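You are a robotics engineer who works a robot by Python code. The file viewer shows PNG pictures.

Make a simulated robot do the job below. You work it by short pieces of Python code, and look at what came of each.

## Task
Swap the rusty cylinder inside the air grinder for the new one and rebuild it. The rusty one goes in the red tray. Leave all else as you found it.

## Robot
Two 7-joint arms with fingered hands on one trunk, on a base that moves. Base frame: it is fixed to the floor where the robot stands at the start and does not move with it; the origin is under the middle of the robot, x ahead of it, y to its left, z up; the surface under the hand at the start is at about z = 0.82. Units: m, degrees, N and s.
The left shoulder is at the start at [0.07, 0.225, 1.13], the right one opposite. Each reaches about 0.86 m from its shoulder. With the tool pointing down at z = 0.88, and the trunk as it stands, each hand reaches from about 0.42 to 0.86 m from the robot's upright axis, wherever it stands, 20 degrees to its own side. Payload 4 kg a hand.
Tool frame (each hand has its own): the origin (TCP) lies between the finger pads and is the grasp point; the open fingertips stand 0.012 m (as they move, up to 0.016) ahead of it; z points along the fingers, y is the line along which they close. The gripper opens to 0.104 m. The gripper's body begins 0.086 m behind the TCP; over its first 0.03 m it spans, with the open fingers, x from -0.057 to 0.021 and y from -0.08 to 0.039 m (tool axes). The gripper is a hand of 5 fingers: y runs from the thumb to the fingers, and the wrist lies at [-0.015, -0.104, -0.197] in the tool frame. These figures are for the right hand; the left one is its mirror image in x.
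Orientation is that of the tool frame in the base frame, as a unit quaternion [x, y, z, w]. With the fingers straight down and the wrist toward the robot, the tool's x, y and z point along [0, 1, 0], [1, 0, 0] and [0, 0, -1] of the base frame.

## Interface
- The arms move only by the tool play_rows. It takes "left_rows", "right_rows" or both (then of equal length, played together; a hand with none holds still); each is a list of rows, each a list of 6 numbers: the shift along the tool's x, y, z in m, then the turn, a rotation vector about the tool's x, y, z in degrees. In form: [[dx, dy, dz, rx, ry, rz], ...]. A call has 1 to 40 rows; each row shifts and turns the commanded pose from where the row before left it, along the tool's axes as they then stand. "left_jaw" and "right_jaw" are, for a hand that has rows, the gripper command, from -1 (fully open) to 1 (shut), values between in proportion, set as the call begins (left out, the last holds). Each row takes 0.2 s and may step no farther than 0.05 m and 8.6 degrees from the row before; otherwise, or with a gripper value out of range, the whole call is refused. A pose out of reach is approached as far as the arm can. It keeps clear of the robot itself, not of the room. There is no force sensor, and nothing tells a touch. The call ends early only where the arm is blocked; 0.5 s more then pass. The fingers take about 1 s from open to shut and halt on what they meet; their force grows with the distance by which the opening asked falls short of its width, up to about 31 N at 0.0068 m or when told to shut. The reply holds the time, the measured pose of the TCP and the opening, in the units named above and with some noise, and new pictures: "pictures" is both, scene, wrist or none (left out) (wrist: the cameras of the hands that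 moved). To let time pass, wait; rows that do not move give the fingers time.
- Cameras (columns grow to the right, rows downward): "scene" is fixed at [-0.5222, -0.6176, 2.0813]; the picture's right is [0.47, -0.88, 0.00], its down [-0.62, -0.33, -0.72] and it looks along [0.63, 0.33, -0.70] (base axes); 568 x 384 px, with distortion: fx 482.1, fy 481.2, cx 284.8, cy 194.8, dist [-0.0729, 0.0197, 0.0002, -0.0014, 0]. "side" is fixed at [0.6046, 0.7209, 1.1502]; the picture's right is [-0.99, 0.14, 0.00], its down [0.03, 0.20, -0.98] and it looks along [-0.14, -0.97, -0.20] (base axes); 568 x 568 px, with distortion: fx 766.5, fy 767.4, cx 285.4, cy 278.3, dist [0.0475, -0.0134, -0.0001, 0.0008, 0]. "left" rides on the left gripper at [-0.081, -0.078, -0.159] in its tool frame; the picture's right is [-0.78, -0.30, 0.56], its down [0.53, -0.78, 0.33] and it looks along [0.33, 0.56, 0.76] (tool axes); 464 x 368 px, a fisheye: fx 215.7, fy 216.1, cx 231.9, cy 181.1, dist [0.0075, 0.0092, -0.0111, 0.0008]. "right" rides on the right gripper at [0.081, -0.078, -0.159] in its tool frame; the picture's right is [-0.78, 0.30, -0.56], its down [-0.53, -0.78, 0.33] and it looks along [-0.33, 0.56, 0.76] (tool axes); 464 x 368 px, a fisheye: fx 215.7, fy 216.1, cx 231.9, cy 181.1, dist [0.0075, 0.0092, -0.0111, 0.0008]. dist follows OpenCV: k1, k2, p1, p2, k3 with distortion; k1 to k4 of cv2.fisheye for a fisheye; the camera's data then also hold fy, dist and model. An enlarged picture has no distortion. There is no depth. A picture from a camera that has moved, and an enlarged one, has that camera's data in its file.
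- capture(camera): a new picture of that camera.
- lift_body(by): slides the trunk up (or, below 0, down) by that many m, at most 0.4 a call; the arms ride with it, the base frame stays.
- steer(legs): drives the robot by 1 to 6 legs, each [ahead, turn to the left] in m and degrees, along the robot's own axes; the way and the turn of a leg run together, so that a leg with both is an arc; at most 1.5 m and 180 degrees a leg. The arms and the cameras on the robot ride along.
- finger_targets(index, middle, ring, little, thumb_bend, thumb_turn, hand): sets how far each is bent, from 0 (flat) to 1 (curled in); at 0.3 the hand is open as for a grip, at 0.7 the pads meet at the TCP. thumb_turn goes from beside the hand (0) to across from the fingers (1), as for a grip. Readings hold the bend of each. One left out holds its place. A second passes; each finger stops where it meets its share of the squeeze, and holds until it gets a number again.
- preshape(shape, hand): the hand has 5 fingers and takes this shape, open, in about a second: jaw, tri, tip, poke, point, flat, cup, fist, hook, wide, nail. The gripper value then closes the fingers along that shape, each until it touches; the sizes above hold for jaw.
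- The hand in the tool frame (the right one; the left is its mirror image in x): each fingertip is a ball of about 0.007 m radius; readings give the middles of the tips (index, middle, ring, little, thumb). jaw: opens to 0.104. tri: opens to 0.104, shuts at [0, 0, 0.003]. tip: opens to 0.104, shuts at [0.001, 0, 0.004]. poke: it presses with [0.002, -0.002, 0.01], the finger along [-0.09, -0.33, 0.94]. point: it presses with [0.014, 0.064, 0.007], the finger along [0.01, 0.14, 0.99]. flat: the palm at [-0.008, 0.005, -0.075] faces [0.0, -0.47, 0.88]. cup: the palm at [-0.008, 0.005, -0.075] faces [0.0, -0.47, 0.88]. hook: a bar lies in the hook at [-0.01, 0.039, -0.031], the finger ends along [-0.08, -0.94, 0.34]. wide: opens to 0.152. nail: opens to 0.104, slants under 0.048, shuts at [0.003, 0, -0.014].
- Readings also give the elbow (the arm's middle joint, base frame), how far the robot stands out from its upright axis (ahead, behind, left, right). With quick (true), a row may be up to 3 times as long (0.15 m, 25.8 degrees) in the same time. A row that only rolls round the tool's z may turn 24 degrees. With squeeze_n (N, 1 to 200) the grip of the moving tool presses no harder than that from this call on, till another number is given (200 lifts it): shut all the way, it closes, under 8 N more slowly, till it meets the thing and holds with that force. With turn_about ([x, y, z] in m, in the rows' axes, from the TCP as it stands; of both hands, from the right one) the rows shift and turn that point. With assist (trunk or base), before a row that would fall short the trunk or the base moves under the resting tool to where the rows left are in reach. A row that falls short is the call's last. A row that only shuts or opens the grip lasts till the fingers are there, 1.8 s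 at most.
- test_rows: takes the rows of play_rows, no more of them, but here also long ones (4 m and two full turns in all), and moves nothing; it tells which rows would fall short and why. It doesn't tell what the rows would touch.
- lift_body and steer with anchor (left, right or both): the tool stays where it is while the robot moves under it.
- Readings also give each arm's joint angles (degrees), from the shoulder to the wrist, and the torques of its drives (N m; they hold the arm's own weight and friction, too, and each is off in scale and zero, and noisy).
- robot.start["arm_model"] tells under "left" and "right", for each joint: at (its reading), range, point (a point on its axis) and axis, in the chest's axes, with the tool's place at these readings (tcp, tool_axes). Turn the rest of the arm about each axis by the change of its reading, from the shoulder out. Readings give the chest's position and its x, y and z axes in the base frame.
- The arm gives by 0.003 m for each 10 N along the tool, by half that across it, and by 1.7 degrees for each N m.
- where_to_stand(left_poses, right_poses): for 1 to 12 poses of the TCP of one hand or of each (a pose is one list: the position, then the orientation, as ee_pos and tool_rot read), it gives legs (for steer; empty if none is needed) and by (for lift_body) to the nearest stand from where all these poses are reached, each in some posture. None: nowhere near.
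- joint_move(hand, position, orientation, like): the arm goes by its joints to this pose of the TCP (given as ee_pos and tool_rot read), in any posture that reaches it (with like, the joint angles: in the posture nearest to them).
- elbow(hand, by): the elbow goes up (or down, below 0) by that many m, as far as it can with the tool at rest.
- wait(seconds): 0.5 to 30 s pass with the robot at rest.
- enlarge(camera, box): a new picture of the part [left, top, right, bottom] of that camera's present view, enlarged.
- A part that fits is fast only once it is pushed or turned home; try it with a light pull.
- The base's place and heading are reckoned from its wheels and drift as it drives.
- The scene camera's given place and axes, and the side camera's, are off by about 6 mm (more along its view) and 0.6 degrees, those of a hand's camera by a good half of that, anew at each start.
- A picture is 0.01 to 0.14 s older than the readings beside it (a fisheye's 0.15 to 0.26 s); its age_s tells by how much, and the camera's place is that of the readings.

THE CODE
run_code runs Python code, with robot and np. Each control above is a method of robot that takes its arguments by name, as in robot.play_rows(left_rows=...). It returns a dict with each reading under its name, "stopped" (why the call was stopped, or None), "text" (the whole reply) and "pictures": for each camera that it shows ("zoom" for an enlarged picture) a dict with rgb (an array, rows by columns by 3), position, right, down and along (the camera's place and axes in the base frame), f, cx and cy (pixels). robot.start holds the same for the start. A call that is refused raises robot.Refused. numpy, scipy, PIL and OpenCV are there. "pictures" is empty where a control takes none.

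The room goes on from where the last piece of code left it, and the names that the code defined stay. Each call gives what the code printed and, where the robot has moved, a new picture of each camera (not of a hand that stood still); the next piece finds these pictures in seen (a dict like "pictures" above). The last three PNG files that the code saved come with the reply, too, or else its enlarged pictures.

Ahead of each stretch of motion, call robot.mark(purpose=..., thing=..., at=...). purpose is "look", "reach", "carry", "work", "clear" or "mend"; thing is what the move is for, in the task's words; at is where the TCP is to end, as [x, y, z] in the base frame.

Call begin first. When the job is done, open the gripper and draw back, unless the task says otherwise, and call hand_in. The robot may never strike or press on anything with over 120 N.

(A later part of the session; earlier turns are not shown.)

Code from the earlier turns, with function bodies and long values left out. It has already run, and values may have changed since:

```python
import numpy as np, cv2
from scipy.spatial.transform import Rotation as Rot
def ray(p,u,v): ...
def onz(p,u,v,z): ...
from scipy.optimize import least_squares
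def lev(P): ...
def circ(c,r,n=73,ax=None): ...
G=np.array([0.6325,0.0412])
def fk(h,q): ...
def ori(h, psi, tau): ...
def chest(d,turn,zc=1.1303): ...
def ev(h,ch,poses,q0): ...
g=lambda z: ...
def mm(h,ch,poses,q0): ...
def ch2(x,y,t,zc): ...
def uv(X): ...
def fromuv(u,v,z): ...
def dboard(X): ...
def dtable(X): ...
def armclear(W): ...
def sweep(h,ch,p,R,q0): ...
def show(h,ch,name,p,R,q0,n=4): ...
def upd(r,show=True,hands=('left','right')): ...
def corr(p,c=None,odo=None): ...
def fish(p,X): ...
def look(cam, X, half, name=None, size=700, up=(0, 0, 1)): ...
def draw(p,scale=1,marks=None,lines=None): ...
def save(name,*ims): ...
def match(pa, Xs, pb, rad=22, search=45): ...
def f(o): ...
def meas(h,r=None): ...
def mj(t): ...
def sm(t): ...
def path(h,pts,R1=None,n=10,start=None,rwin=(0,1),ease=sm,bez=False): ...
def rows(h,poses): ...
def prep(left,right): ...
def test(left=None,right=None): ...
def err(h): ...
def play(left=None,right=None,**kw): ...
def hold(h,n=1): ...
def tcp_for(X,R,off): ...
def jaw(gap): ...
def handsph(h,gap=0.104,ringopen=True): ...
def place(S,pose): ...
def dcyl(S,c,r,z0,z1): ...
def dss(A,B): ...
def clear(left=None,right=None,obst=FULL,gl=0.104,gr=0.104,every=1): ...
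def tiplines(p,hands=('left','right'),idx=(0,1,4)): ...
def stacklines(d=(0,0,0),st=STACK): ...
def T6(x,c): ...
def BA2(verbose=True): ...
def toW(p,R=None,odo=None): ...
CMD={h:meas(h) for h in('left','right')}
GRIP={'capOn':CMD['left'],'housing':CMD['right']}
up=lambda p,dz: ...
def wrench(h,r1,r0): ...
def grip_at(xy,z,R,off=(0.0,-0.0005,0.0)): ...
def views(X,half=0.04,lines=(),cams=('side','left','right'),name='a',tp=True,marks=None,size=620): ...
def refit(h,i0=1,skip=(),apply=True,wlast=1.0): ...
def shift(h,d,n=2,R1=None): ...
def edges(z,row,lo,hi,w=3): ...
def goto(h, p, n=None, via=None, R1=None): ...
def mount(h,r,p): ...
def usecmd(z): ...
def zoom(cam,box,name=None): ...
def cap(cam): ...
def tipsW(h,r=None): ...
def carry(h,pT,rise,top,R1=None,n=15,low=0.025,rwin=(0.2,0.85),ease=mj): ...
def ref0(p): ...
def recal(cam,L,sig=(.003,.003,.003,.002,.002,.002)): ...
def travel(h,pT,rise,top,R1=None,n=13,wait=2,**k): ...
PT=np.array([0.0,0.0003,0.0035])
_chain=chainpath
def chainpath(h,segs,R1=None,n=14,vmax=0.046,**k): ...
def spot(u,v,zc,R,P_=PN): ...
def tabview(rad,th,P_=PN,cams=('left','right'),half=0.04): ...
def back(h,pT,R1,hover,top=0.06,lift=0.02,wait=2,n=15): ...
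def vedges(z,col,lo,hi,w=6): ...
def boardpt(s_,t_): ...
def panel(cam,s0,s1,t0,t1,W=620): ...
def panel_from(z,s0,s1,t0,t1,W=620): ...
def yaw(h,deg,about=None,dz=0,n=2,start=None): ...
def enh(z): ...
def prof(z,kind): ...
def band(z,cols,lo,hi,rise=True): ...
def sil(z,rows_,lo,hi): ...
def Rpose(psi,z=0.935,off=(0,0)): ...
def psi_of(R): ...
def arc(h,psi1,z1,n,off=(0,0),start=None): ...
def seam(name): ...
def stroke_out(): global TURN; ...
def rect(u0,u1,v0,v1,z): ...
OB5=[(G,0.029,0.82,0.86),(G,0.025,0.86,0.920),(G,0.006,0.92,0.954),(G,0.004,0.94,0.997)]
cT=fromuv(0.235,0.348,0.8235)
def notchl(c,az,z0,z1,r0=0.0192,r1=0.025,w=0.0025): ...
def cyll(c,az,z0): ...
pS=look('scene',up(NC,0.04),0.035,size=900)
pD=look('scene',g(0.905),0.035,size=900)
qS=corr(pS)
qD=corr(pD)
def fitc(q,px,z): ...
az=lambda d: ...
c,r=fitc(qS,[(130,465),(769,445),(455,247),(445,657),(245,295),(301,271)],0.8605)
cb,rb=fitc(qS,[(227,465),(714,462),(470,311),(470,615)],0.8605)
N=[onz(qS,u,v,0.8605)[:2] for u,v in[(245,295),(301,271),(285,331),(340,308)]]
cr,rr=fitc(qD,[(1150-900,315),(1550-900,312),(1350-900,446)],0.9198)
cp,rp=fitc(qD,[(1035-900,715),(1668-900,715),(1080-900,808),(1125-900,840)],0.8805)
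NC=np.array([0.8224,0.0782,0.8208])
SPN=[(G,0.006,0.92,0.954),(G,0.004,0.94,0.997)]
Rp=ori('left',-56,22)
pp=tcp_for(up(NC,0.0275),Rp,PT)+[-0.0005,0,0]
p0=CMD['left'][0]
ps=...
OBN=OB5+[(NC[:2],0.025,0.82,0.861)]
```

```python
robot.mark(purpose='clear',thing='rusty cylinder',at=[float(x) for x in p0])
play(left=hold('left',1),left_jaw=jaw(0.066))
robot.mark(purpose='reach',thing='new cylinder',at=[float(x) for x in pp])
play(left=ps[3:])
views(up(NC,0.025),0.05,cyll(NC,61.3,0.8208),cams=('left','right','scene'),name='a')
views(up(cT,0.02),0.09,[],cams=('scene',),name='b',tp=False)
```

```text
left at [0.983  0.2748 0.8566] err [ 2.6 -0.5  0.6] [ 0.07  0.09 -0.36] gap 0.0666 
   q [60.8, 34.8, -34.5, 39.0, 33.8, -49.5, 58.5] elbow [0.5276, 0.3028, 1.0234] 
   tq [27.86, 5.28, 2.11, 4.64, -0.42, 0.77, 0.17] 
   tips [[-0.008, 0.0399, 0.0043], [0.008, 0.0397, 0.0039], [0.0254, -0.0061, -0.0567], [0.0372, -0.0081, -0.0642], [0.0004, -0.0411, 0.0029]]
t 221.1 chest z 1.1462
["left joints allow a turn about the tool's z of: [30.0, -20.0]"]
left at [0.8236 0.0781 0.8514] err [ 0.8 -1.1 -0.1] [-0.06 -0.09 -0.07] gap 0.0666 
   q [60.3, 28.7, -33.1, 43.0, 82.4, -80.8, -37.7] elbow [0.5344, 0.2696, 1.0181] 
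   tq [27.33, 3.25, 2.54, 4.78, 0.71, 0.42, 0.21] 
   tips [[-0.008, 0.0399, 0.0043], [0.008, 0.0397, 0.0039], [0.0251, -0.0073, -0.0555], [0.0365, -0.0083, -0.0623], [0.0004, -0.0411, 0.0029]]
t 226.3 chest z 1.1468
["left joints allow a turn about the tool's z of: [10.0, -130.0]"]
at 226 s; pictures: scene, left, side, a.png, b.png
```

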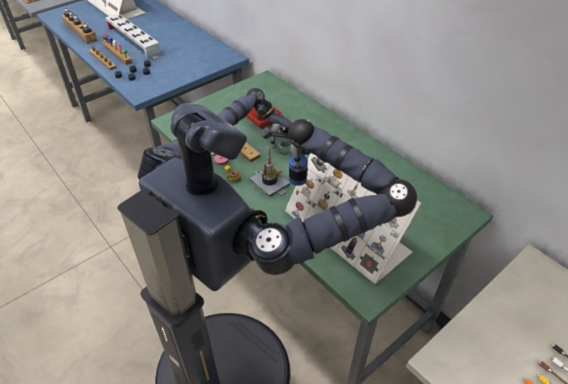

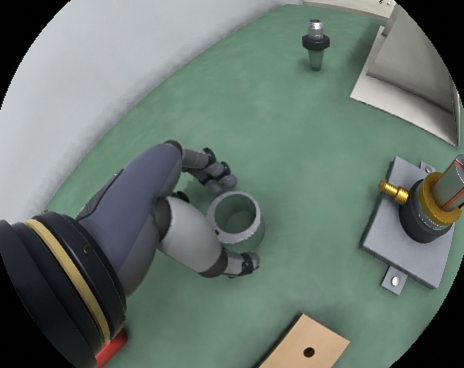

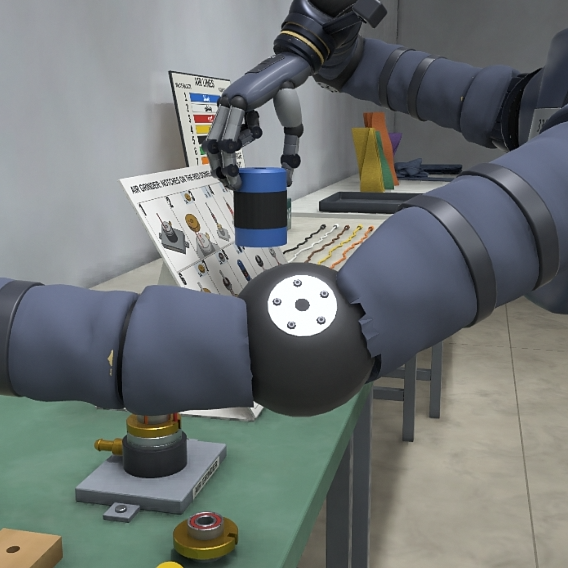

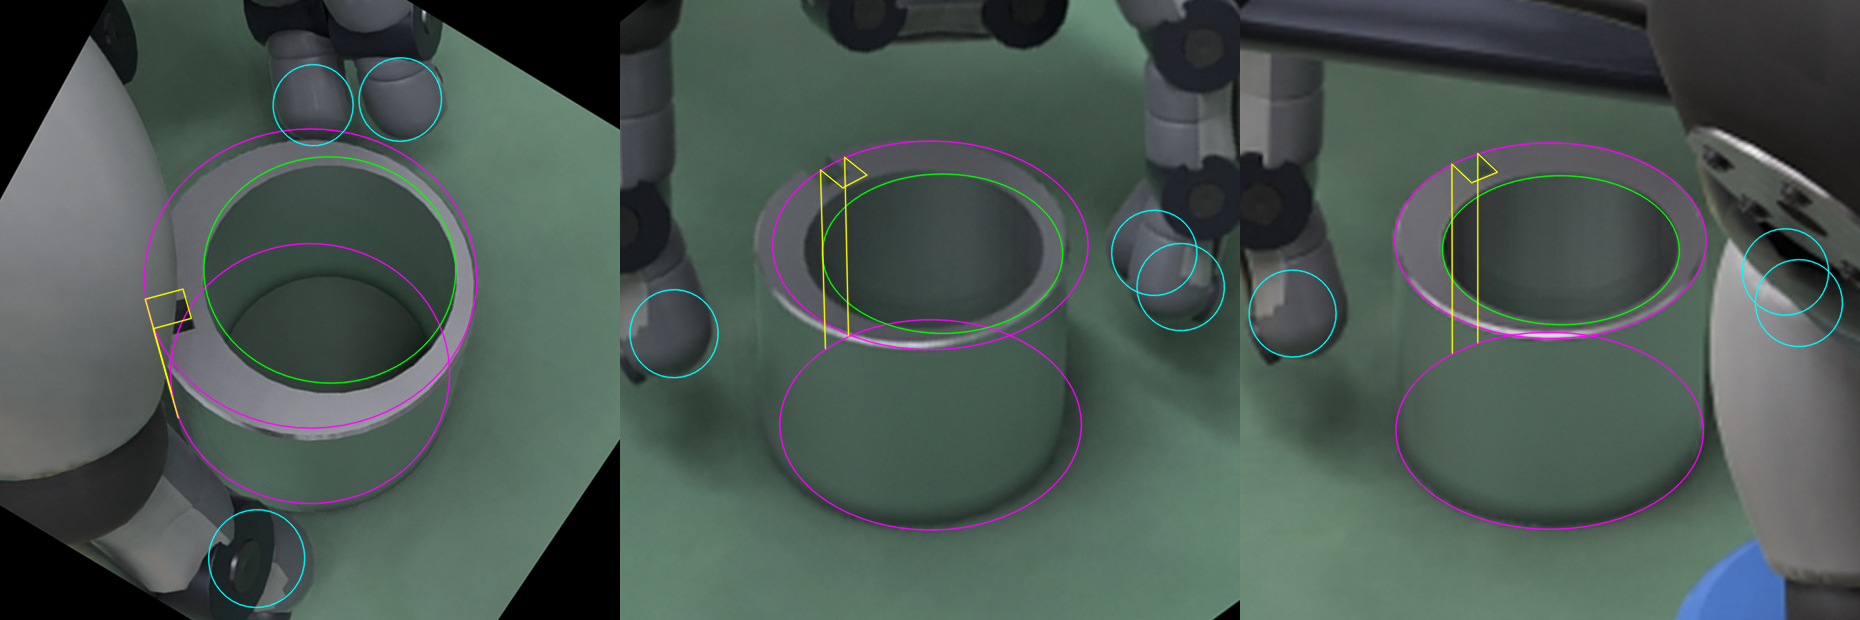

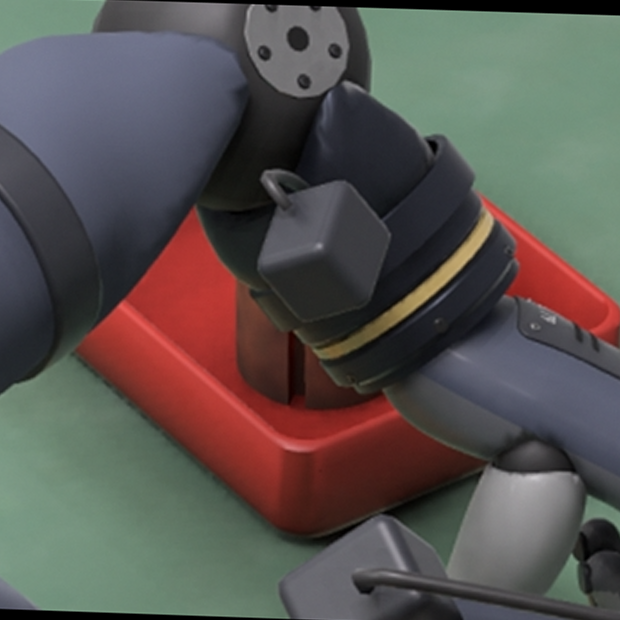

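```python
N0=look('left',up(NC,0.028),0.042,size=900);S0=look('scene',up(NC,0.02),0.04,size=900)
robot.mark(purpose='reach',thing='new cylinder',at=[float(x) for x in pp])
play(left=hold('left',1),left_jaw=1,squeeze_n=18)
GRIP['N_table']=CMD['left']
N1=look('left',up(NC,0.028),0.042,size=900);S1=look('scene',up(NC,0.02),0.04,size=900)
L=cyll(NC,61.3,0.8208)
save('a',draw(N0,lines=L),draw(N1,lines=L));save('b',draw(S0,lines=L),draw(S1,lines=L))
```

```text
left at [0.8234 0.0784 0.8511] err [ 0.6 -0.8 -0.4] [ 0.07 -0.05  0.02] gap 0.0424 
   q [60.3, 28.7, -33.2, 43.1, 82.4, -80.8, -37.7] elbow [0.5319, 0.2721, 1.0156] 
   tq [27.77, 3.52, 2.89, 4.84, 0.88, 0.55, 0.16] 
   tips [[-0.0084, 0.0267, 0.0044], [0.0087, 0.0268, 0.0029], [0.0247, -0.0067, -0.058], [0.036, -0.0086, -0.0639], [0.0, -0.0305, 0.0028]]
t 227.8 chest z 1.1468
["left joints allow a turn about the tool's z of: [10.0, -130.0]"]
at 228 s; pictures: scene, left, side, a.png, b.png
```

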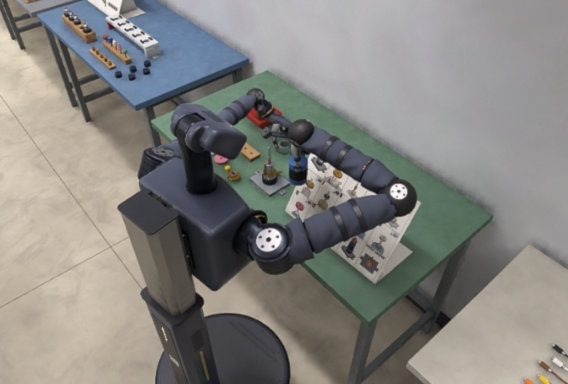

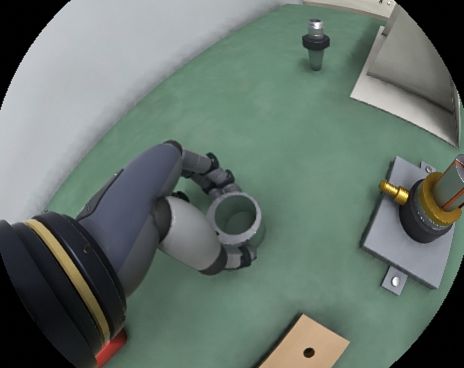

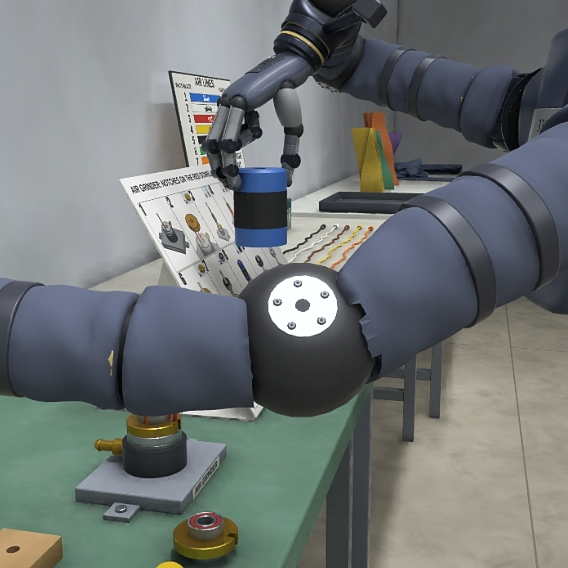

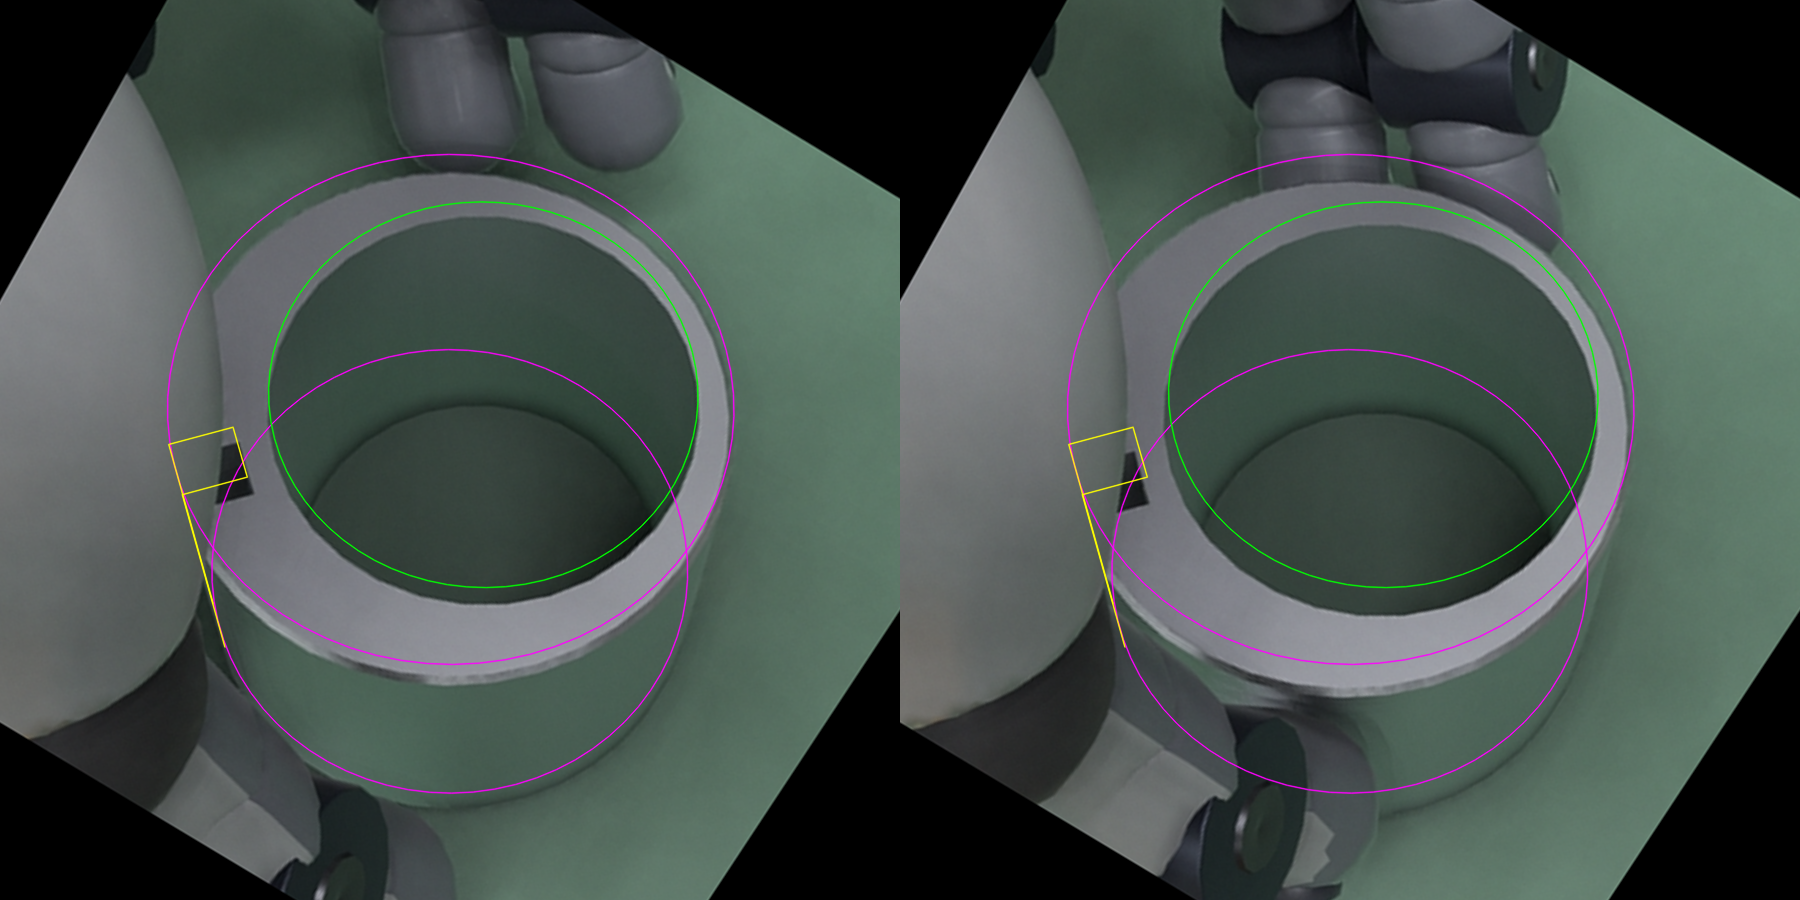

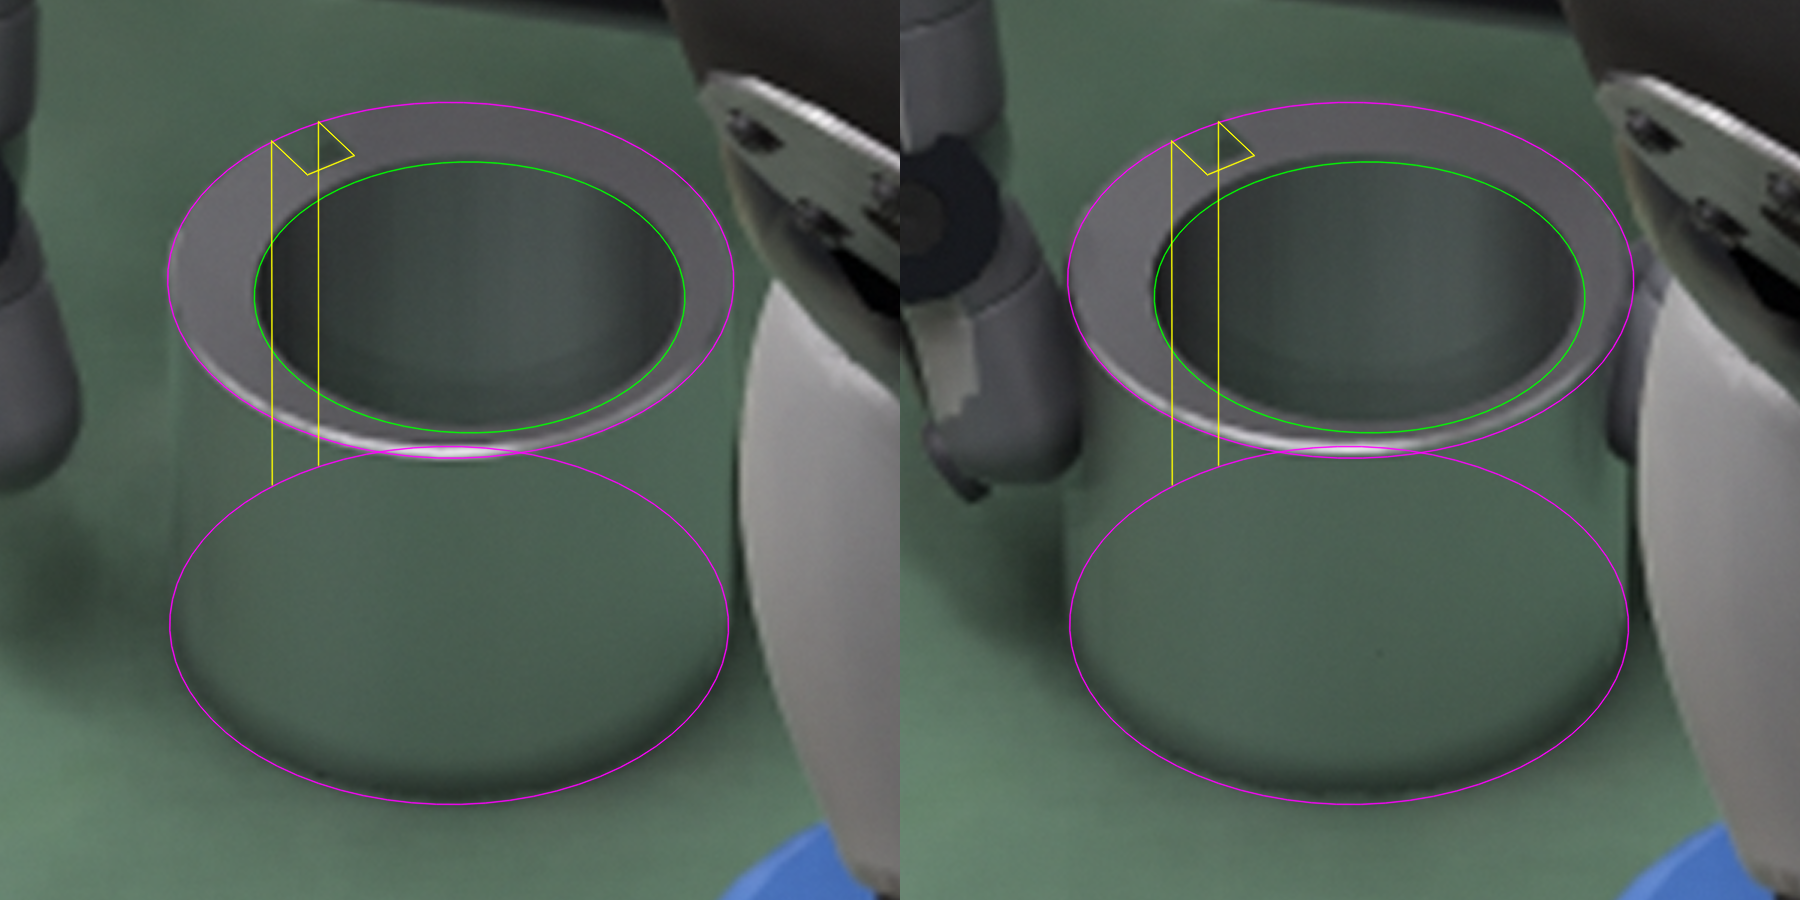

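```python
pp,Rp=CMD['left']
cN=NC+0.0007*np.array([np.cos(np.radians(124)),np.sin(np.radians(124)),0])
offN=Rp.T@(cN-pp-[0.0006,-0.0005,0]);print(offN)
RNew=ori('left',-56+96.0,22)
pq=tcp_for(g(0.9345),RNew,offN)+[-0.0006,0,-0.0008];print(pq)
hi=up(pq,0.078)
A=chainpath('left',[[up(pp,0.03)],[up(pp,0.21),up(hi,0.05),hi],[pq]],RNew,n=28,rwin=(0.12,0.68),ease=mj)
for p,R in A: print(np.round(p+R@offN,4),round(psi_of(R),1))
clear(left=A,obst=SPN,gl=0.044,gr=0.046,every=3);test(left=A)
```

```text
[ 0.0105 -0.0009  0.0289]
[0.6319 0.0426 0.9644]
[0.8214 0.0793 0.8209] -56.0
[0.8214 0.0793 0.8218] -56.0
[0.8214 0.0793 0.8241] -56.0
[0.8214 0.0793 0.8282] -55.9
[0.8214 0.0792 0.8345] -54.5
[0.8214 0.0792 0.8432] -51.5
[0.8214 0.0791 0.8544] -47.0
[0.8208 0.0788 0.8682] -41.4
[0.8191 0.0783 0.8842] -34.8
[0.8157 0.0775 0.9023] -27.4
[0.81   0.0762 0.9219] -19.5
[0.8015 0.0744 0.9423] -11.3
[0.7896 0.0719 0.9625] -3.0
[0.7744 0.0689 0.9816] 5.1
[0.7562 0.0653 0.9986] 12.9
[0.7356 0.0612 1.0128] 20.1
[0.7133 0.0569 1.0236] 26.6
[0.6902 0.0524 1.0306] 32.0
[0.6673 0.048  1.0332] 36.2
[0.6459 0.0439 1.0296] 38.9
[0.6323 0.0413 1.0157] 40.0
[0.6319 0.0412 0.9972] 40.0
[0.6319 0.0412 0.9811] 40.0
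[0.6319 0.0412 0.9673] 40.0
[0.6319 0.0412 0.9561] 40.0
[0.6319 0.0412 0.9474] 40.0
[0.6319 0.0412 0.9411] 40.0
[0.6319 0.0412 0.937 ] 40.0
[0.6319 0.0412 0.9347] 40.0
[0.6319 0.0412 0.9338] 40.0
[0.6319 0.0412 0.9337] 40.0
 0 hands  297 | L [0.823 0.079 0.852] board  257 table   14 obst  136
 3 hands  295 | L [0.823 0.079 0.859] board  257 table   21 obst  137
 6 hands  277 | L [0.823 0.079 0.885] board  244 table   47 obst  135
 9 hands  240 | L [0.817 0.078 0.933] board  215 table   95 obst  138
12 hands  196 | L [0.791 0.073 0.993] board  186 table  155 obst  121
15 hands  155 | L [0.736 0.063 1.044] board  175 table  206 obst   78
18 hands  106 | L [0.667 0.049 1.064] board  146 table  226 obst   59
21 hands   72 | L [0.632 0.043 1.028] board  131 table  190 obst   29
24 hands   61 | L [0.632 0.043 0.987] board  124 table  149 obst   17
27 hands   56 | L [0.632 0.043 0.968] board  121 table  130 obst   17
30 hands   55 | L [0.632 0.043 0.964] board  121 table  126 obst   17
left_rows 31 max step 0.0255 8.28
every row is in reach
left fingertips at the last pose, as now bent (base frame): [[0.66, 0.057, 0.964], [0.65, 0.07, 0.958], [0.599, 0.077, 1.009], [0.591, 0.086, 1.011], [0.611, 0.027, 0.962]]
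at 228 s; pictures: scene, side
```

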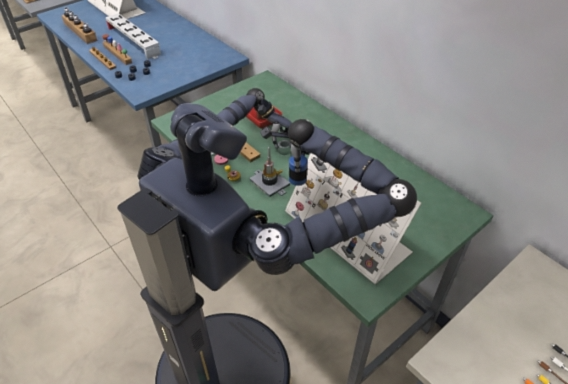

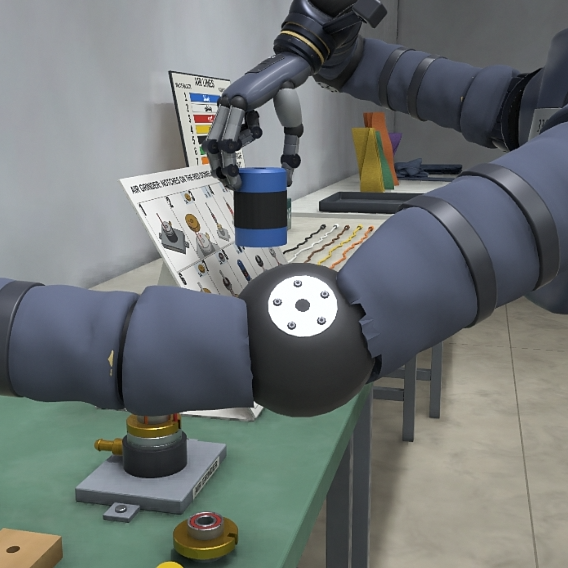

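```python
clear(left=[(up(pq,-0.054),RNew)],obst=SPN,gl=0.064,gr=0.046)
robot.mark(purpose='carry',thing='new cylinder',at=[float(x) for x in up(pq,-0.054)])
play(left=A[:-1])
def cylnow(az=157.3):
    c=CMD['left'][0]+CMD['left'][1]@offN+[0.0006,0,0.0008];return c,cyll(c,az,c[2])
c,L=cylnow()
views(g(0.935),0.05,L+[(circ(g(0.9198),0.0155),(0,128,255))],cams=('side','left','right'),name='a',tp=False)
views(g(0.935),0.05,L,cams=('scene',),name='b',tp=False)
```

```text
0 hands   62 | L [0.632 0.043 0.91 ] board   99 table   72 obst   13
left at [0.6311 0.0427 0.9649] err [-0.7  0.1  0.3] [-0.01 -0.08 -0.37] gap 0.0393 
   q [89.7, 47.6, -90.0, 133.0, 49.9, -104.9, 140.9] elbow [0.5244, 0.3538, 1.1435] 
   tq [20.56, -2.01, 4.7, -1.69, -1.35, 0.04, 0.17] 
   tips [[-0.0087, 0.0259, 0.0041], [0.0081, 0.0269, 0.0032], [0.0248, -0.0049, -0.0647], [0.0373, -0.0052, -0.0712], [-0.0004, -0.0302, 0.0034]]
t 234.3 chest z 1.1431
["left joints allow a turn about the tool's z of: [90.0, -30.0]"]
at 234 s; pictures: scene, left, side, a.png, b.png
```

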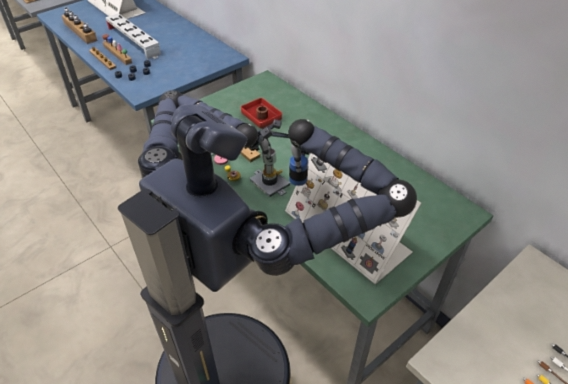

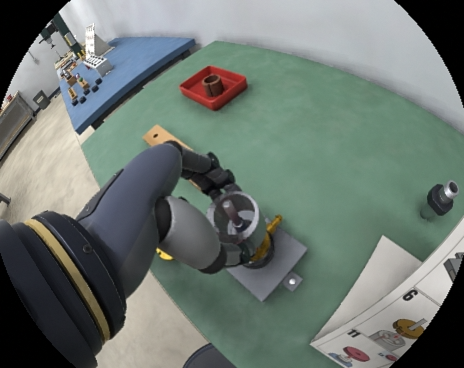

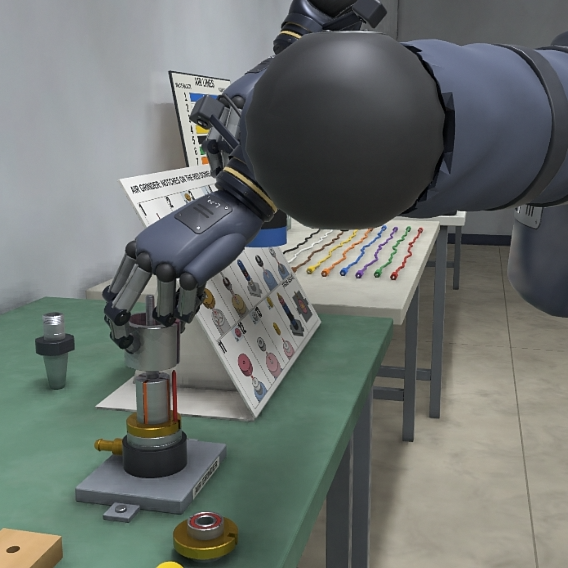

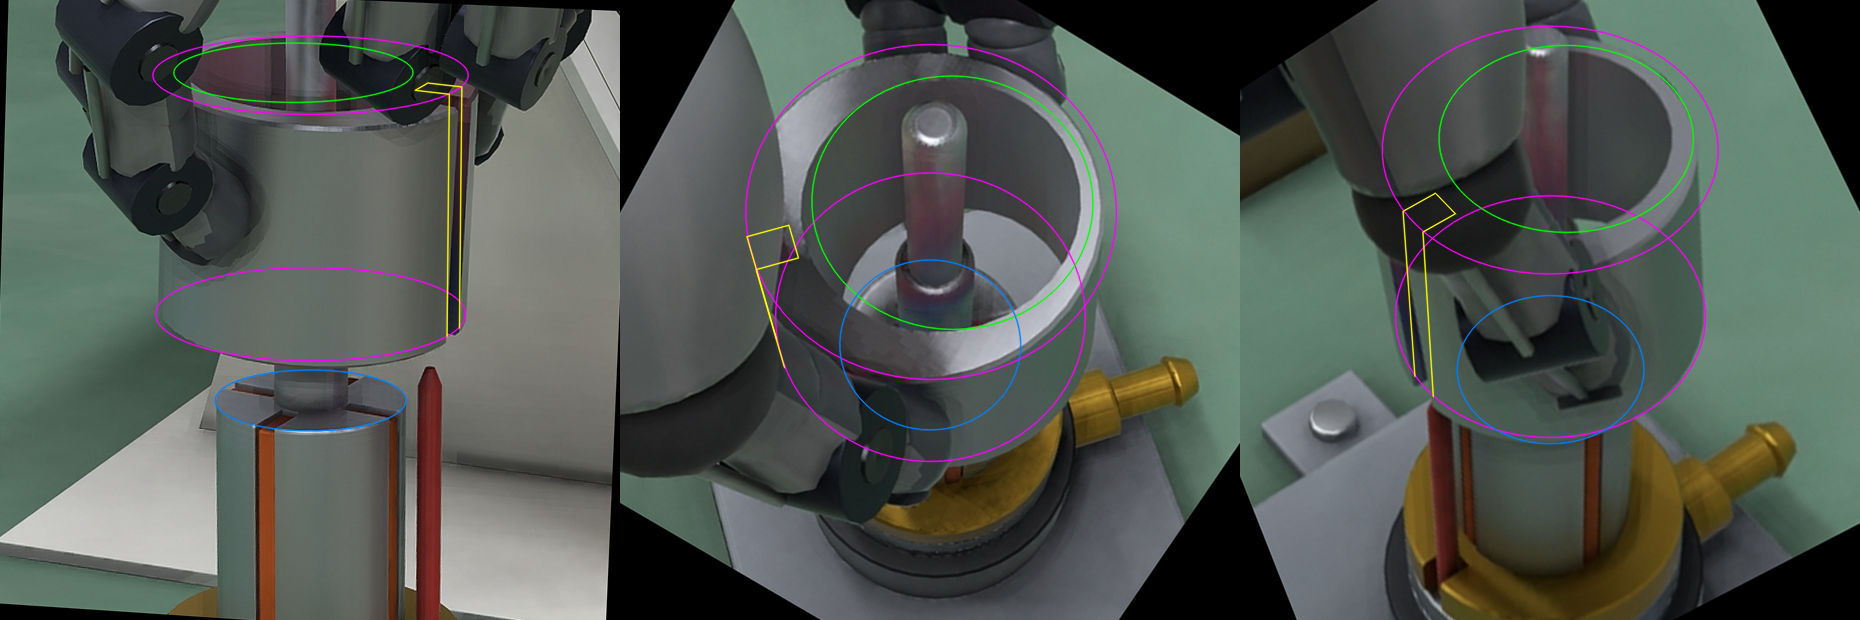

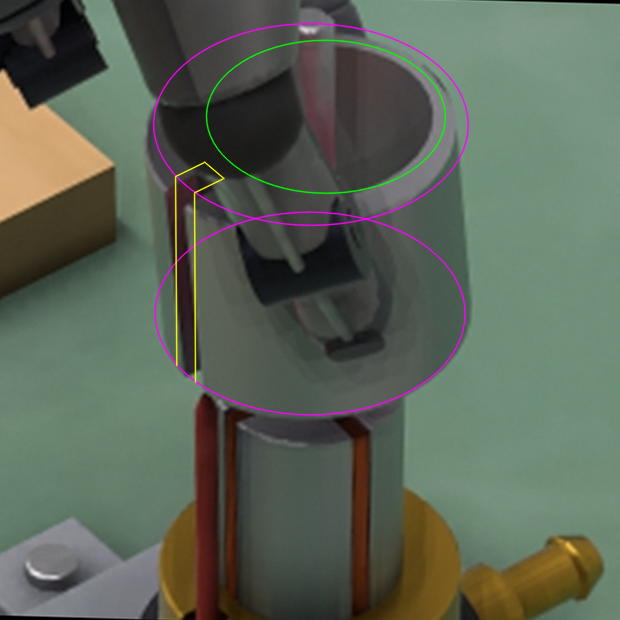

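```python
Sd=look('side',g(0.935),0.045,size=1000);Sc=look('scene',g(0.935),0.045,size=1000)
save('a',draw(Sd));save('b',draw(Sc))
Rr=look('right',g(0.935),0.045,size=1000);save('c',draw(Rr))
for q in(Sd,Sc,Rr):
    qq=corr(q);print(qq['position'],qq['right'],qq['along'],qq['f'])
```

```text
[0.6066 0.7188 1.148 ] [-0.9993 -0.0381 -0.0003] [ 0.0364 -0.9534 -0.2997] 7897.216205266776
[-0.5162 -0.617   2.0791] [ 0.4994 -0.8664  0.003 ] [ 0.6565  0.3762 -0.6538] 19441.88544266636
[ 0.4154 -0.0851  1.2468] [ 0.5018 -0.865  -0.0011] [ 0.5422  0.3155 -0.7788] 4448.698650016614
at 234 s; pictures: a.png, b.png, c.png
```

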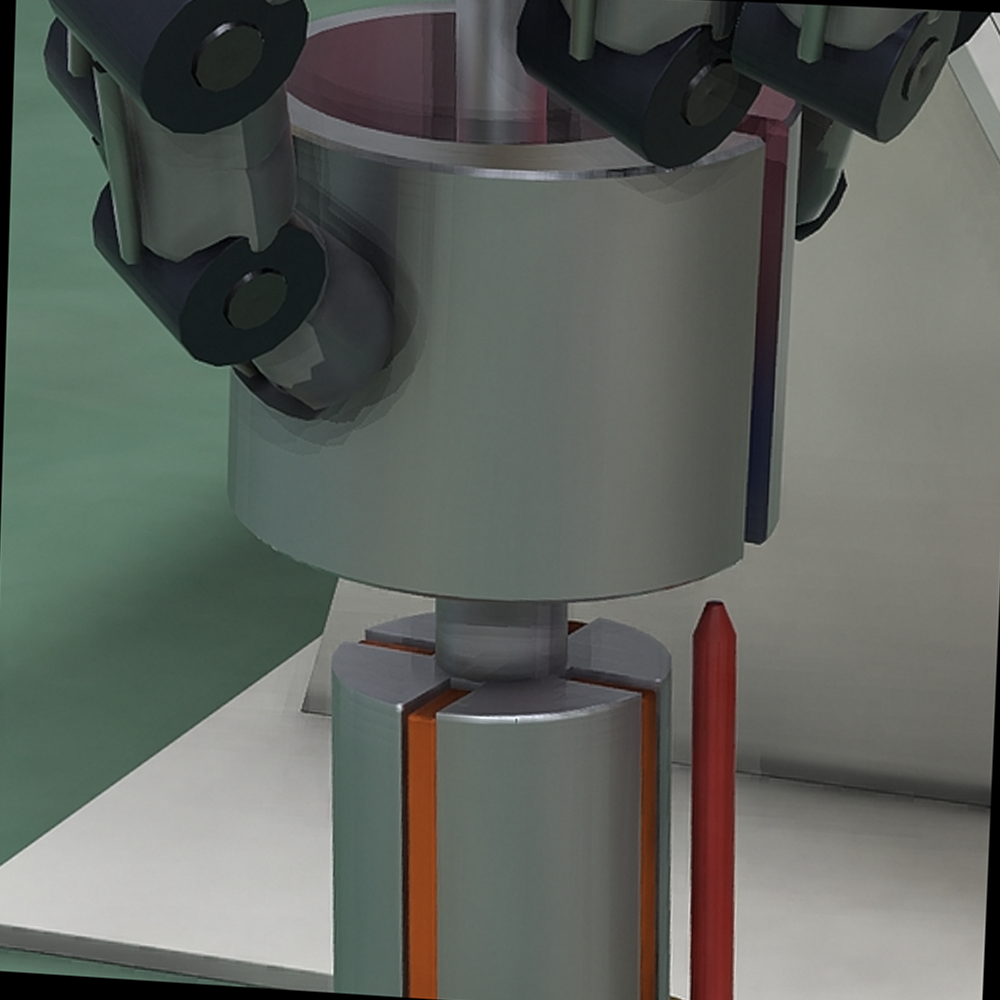

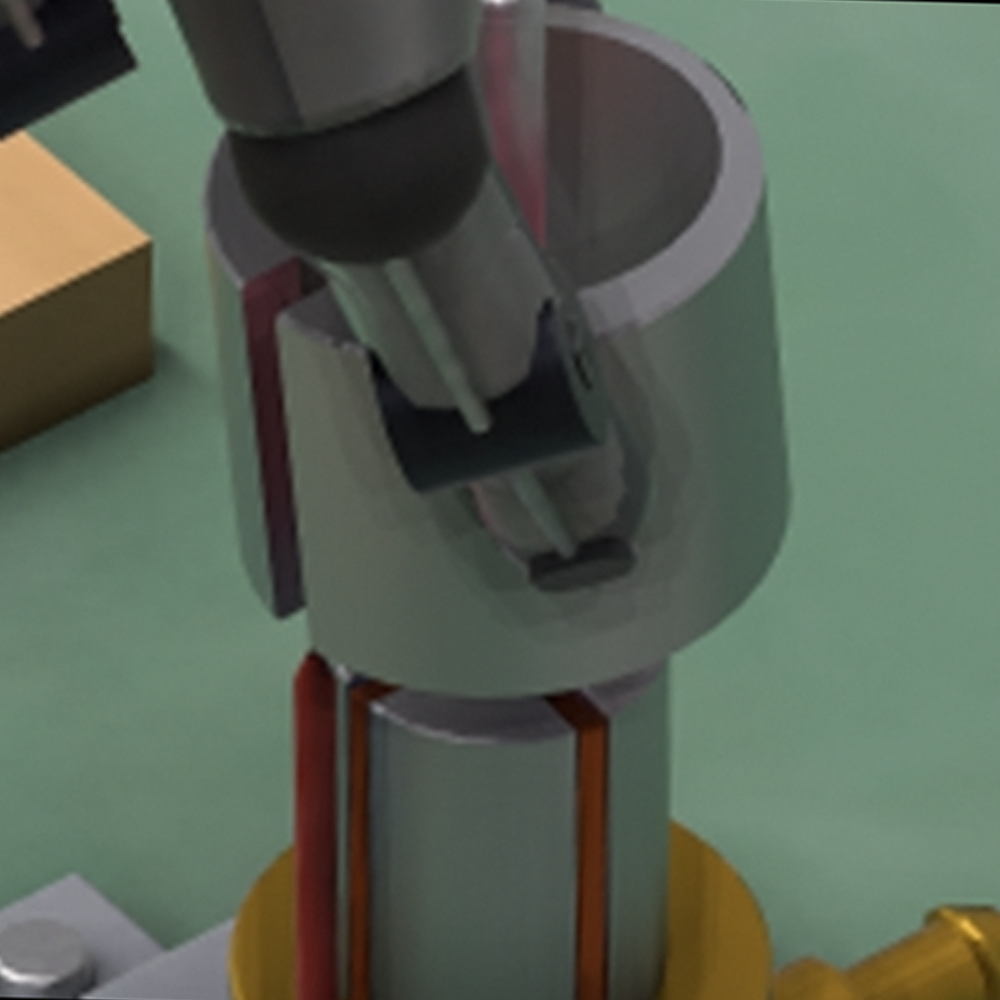

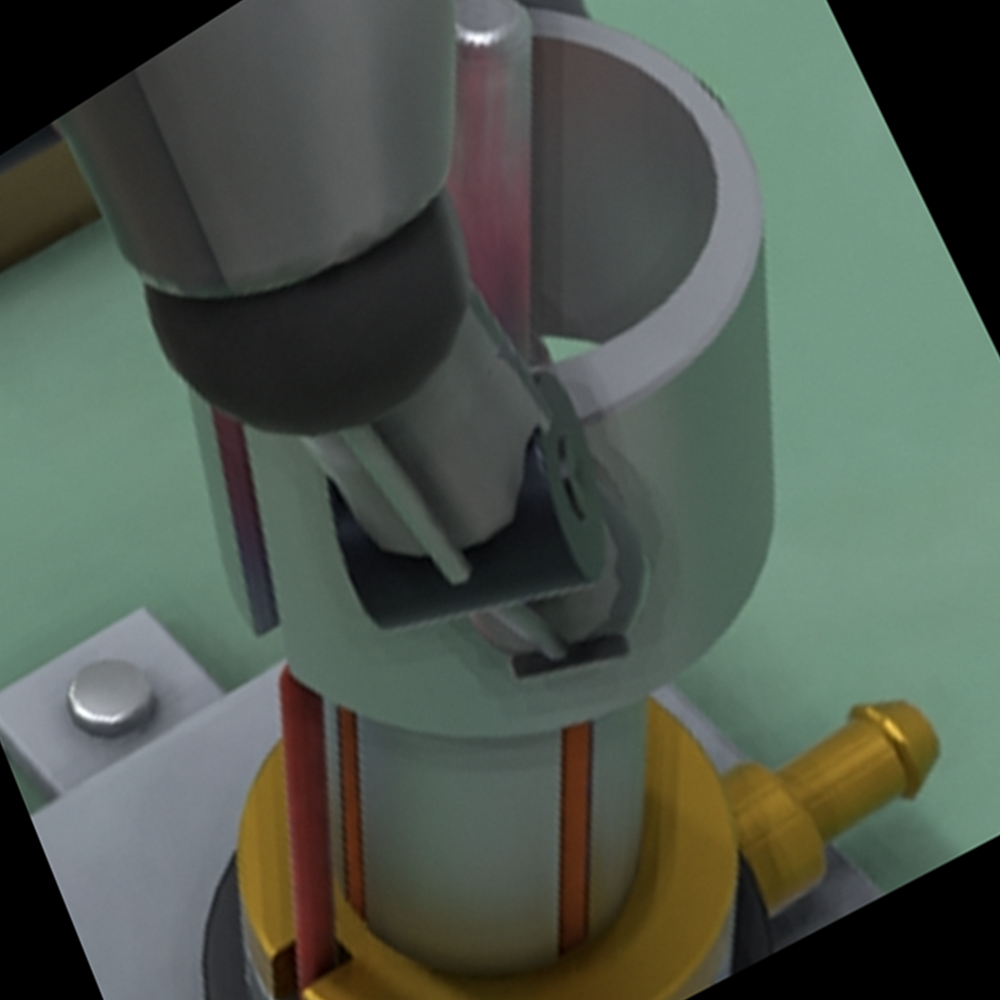

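```python
def ldist(o,d,c,a):
    n=np.cross(d,a);n/=np.linalg.norm(n);return (o-c)@n
def cdist(o,d,c,a,r):
    t=np.linspace(0,2*np.pi,1441);P_=circ(c,r,1441,ax=a)-o;return np.linalg.norm(np.cross(P_,d),axis=1).min()
def fitcyl(D,z0,dow=None,Rrot=0.01535,verbose=True):
    # D: list of (picture, dict of pixel lists); returns pose of the held cylinder relative to the rotor axis
    def f(x):
        c=np.array([G[0]+x[0],G[1]+x[1],z0+x[2]]);Rc=Rot.from_rotvec([x[3],x[4],0]).as_matrix();a=Rc[:,2];res=[];ez=np.array([0,0,1.]);G0=np.array(g(0.9))
        dw=G0+[x[6],x[7],0] if dow is None else G0+[dow[0],dow[1],0]
        for k,(p,d_) in enumerate(D):
            q=dict(corr(p));q['position']=q['position']+q['right']*x[8+2*k]+q['down']*x[9+2*k]
            for key,pts in d_.items():
                for u,v in pts:
                    o,d=ray(q,u,v)
                    if key=='sil': res.append(abs(ldist(o,d,c,a))-0.025)
                    if key=='bot': res.append(cdist(o,d,c,a,0.0249))
                    if key=='top': res.append(cdist(o,d,c+a*0.0392,a,0.025))
                    if key in('n-','n+'):
                        t=x[5]+(1 if key=='n+' else -1)*np.arcsin(0.00262/0.025);res.append(ldist(o,d,c+Rc@[0.025*np.cos(t),0.025*np.sin(t),0],a))
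                    if key=='rot': res.append(abs(ldist(o,d,G0,ez))-Rrot)
                    if key=='sp': res.append(abs(ldist(o,d,G0,ez))-0.00595)
                    if key=='pl': res.append(abs(ldist(o,d,G0,ez))-0.025)
                    if key=='rtop': res.append(cdist(o,d,np.array(g(0.9196)),ez,Rrot))
                    if key=='dow': res.append(abs(ldist(o,d,dw,ez))-0.00192)
            res+= [x[8+2*k]*0.03,x[9+2*k]*0.05]
        return np.array(res)*1000
    x0=np.r_[0,0,0,0,0,np.radians(157),-0.0197,0.008,np.zeros(2*len(D))]
    s=least_squares(f,x0,x_scale=np.r_[[1e-3]*3,[.02]*3,[1e-3]*(2+2*len(D))],loss='soft_l1',f_scale=0.15,diff_step=None);x=s.x
    a=Rot.from_rotvec([x[3],x[4],0]).as_matrix()[:,2]
    if verbose:
        print('bottom off mm',np.round(x[:2]*1000,2),'z',round(z0+x[2],4),'tilt',round(np.degrees(np.arccos(a[2])),2),'toward',round(az(a),1),'notch',round(np.degrees(x[5]),1))
        print('dowel',np.round(x[6:8]*1000,2),'r',round(np.hypot(*x[6:8])*1000,2),'az',round(az(x[6:8]),1),'cam',np.round(x[8:]*1000,2),'rms',round(np.sqrt(np.mean(s.fun**2)),3),'max',round(abs(s.fun).max(),2))
    return x,s
D=[(Sd,{'sil':[(230,375),(228,490),(797,130),(795,240),(779,515)],'bot':[(260,540),(340,578),(500,601),(600,597),(700,575)],'top':[(420,168),(550,180),(740,152)],'n-':[(765,142),(743,555)],'n+':[(789,126),(767,538)],'rot':[(332,700),(333,950),(672,690),(670,950)],'sp':[(436,630),(567,630)],'dow':[(693,650),(737,650),(691,980),(734,980)],'rtop':[(520,724),(450,718),(620,707)]}),
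(Sc,{'sil':[(206,220),(238,530),(765,190),(790,490)],'bot':[(400,686),(500,697),(600,680),(700,630)],'n-':[(243,290),(277,614)],'n+':[(277,318),(310,640)],'rot':[(668,680),(666,950)],'pl':[(229,985),(772,975)],'dow':[(294,700),(336,700),(297,950),(339,950)],'rtop':[(500,743),(420,731)]}),
(Rr,{'sil':[(190,400),(226,550),(764,220),(775,490)],'bot':[(400,727),(480,736),(600,719),(700,660)],'n-':[(211,410),(256,632)],'n+':[(243,425),(284,650)],'rot':[(647,720),(642,860)],'pl':[(238,880),(738,880)],'dow':[(280,700),(323,720),(297,950),(335,950)]})]
x,s=fitcyl(D,0.934);print(np.round(s.fun,2))
x2,s2=fitcyl(D[:2],0.934)
```

```text
bottom off mm [-0.1  -1.44] z 0.935 tilt 4.3 toward 121.2 notch 156.9
dowel [-19.41   8.02] r 21.0 az 157.5 cam [-0.11 -0.35 -0.18 -0.33  1.32 -0.45] rms 0.133 max 0.47
[-0.11 -0.19 -0.3   0.04 -0.1   0.09  0.07  0.08  0.16  0.31  0.03  0.21  0.04 -0.01 -0.09 -0.   -0.05  0.02  0.09  0.11  0.08 -0.03 -0.02  0.06  0.03  0.01  0.04  0.26  0.07  0.1  -0.   -0.02 -0.16
 -0.04 -0.2  -0.19  0.28  0.3   0.03  0.47  0.15  0.11  0.05 -0.01 -0.18 -0.08 -0.12  0.04  0.06 -0.12 -0.1   0.08  0.2   0.04 -0.01 -0.02  0.13 -0.35 -0.05 -0.14  0.03  0.13  0.12  0.02 -0.04  0.06
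 -0.   -0.15 -0.01  0.07 -0.06  0.07 -0.04 -0.03 -0.06 -0.08  0.04 -0.02]
bottom off mm [-0.15 -1.57] z 0.935 tilt 4.26 toward 120.4 notch 156.9
dowel [-19.41   7.95] r 20.98 az 157.7 cam [-0.11 -0.37 -0.13 -0.3 ] rms 0.142 max 0.52
at 234 s; pictures: none, as the robot has not moved
```

```python
eD=np.array([np.cos(np.radians(157.5)),np.sin(np.radians(157.5)),0])
def fixpose(x,z0,ct,azt=157.5,h='left',k=1.0):
    c=np.array([G[0]+x[0],G[1]+x[1],z0+x[2]]);Rc=Rot.from_rotvec([x[3]*k,x[4]*k,0]).as_matrix()
    Rfix=Rot.from_euler('z',np.radians(azt)-x[5]).as_matrix()@Rc.T
    p,R=CMD[h];return np.array(ct)+Rfix@(p-c),Rfix@R
L0=look('left',CMD['left'][0]+CMD['left'][1]@offN+[0,0,0.028],0.042,size=900,up=CMD['left'][1]@Rp.T@np.array([0,0,1.]))
p1,R1=fixpose(x,0.934,np.array(g(0.9305))+0.0002*eD);print(p1,psi_of(R1))
print([round(min(dcyl(place(handsph('left',gp),(up(p1,-0.05),R1)),*o) for o in SPN)*1000,1) for gp in(0.044,0.064)])
robot.mark(purpose='carry',thing='new cylinder',at=[float(v) for v in up(p1,-0.05)])
play(left=path('left',[p1],R1,n=4))
L1=look('left',CMD['left'][0]+CMD['left'][1]@offN+CMD['left'][1]@Rp.T@np.array([0,0,0.028]),0.042,size=900,up=CMD['left'][1]@Rp.T@np.array([0,0,1.]))
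save('c',draw(L0),draw(L1))
Sd=look('side',g(0.935),0.045,size=1000);Sc=look('scene',g(0.935),0.045,size=1000)
L=cyll(G,157.5,0.9305)
save('a',draw(Sd,lines=L));save('b',draw(Sc,lines=L))
```

```text
[0.6329 0.0422 0.9602] 40.56313487568673
[np.float64(5.6), np.float64(5.6)]
left at [0.6322 0.0435 0.9612] err [-0.7  1.2  1. ] [-0.17 -0.15  0.14] gap 0.0393 
   q [90.1, 45.2, -90.4, 130.4, 52.1, -107.6, 139.6] elbow [0.5314, 0.3446, 1.1439] 
   tq [21.72, -2.18, 4.82, -1.63, -1.17, -0.1, 0.24] 
   tips [[-0.0087, 0.0259, 0.0041], [0.0081, 0.0269, 0.0032], [0.0248, -0.0049, -0.0647], [0.0373, -0.0052, -0.0712], [-0.0004, -0.0302, 0.0034]]
t 235.5 chest z 1.1431
["left joints allow a turn about the tool's z of: [100.0, -40.0]"]
at 236 s; pictures: scene, left, side, c.png, a.png, b.png
```

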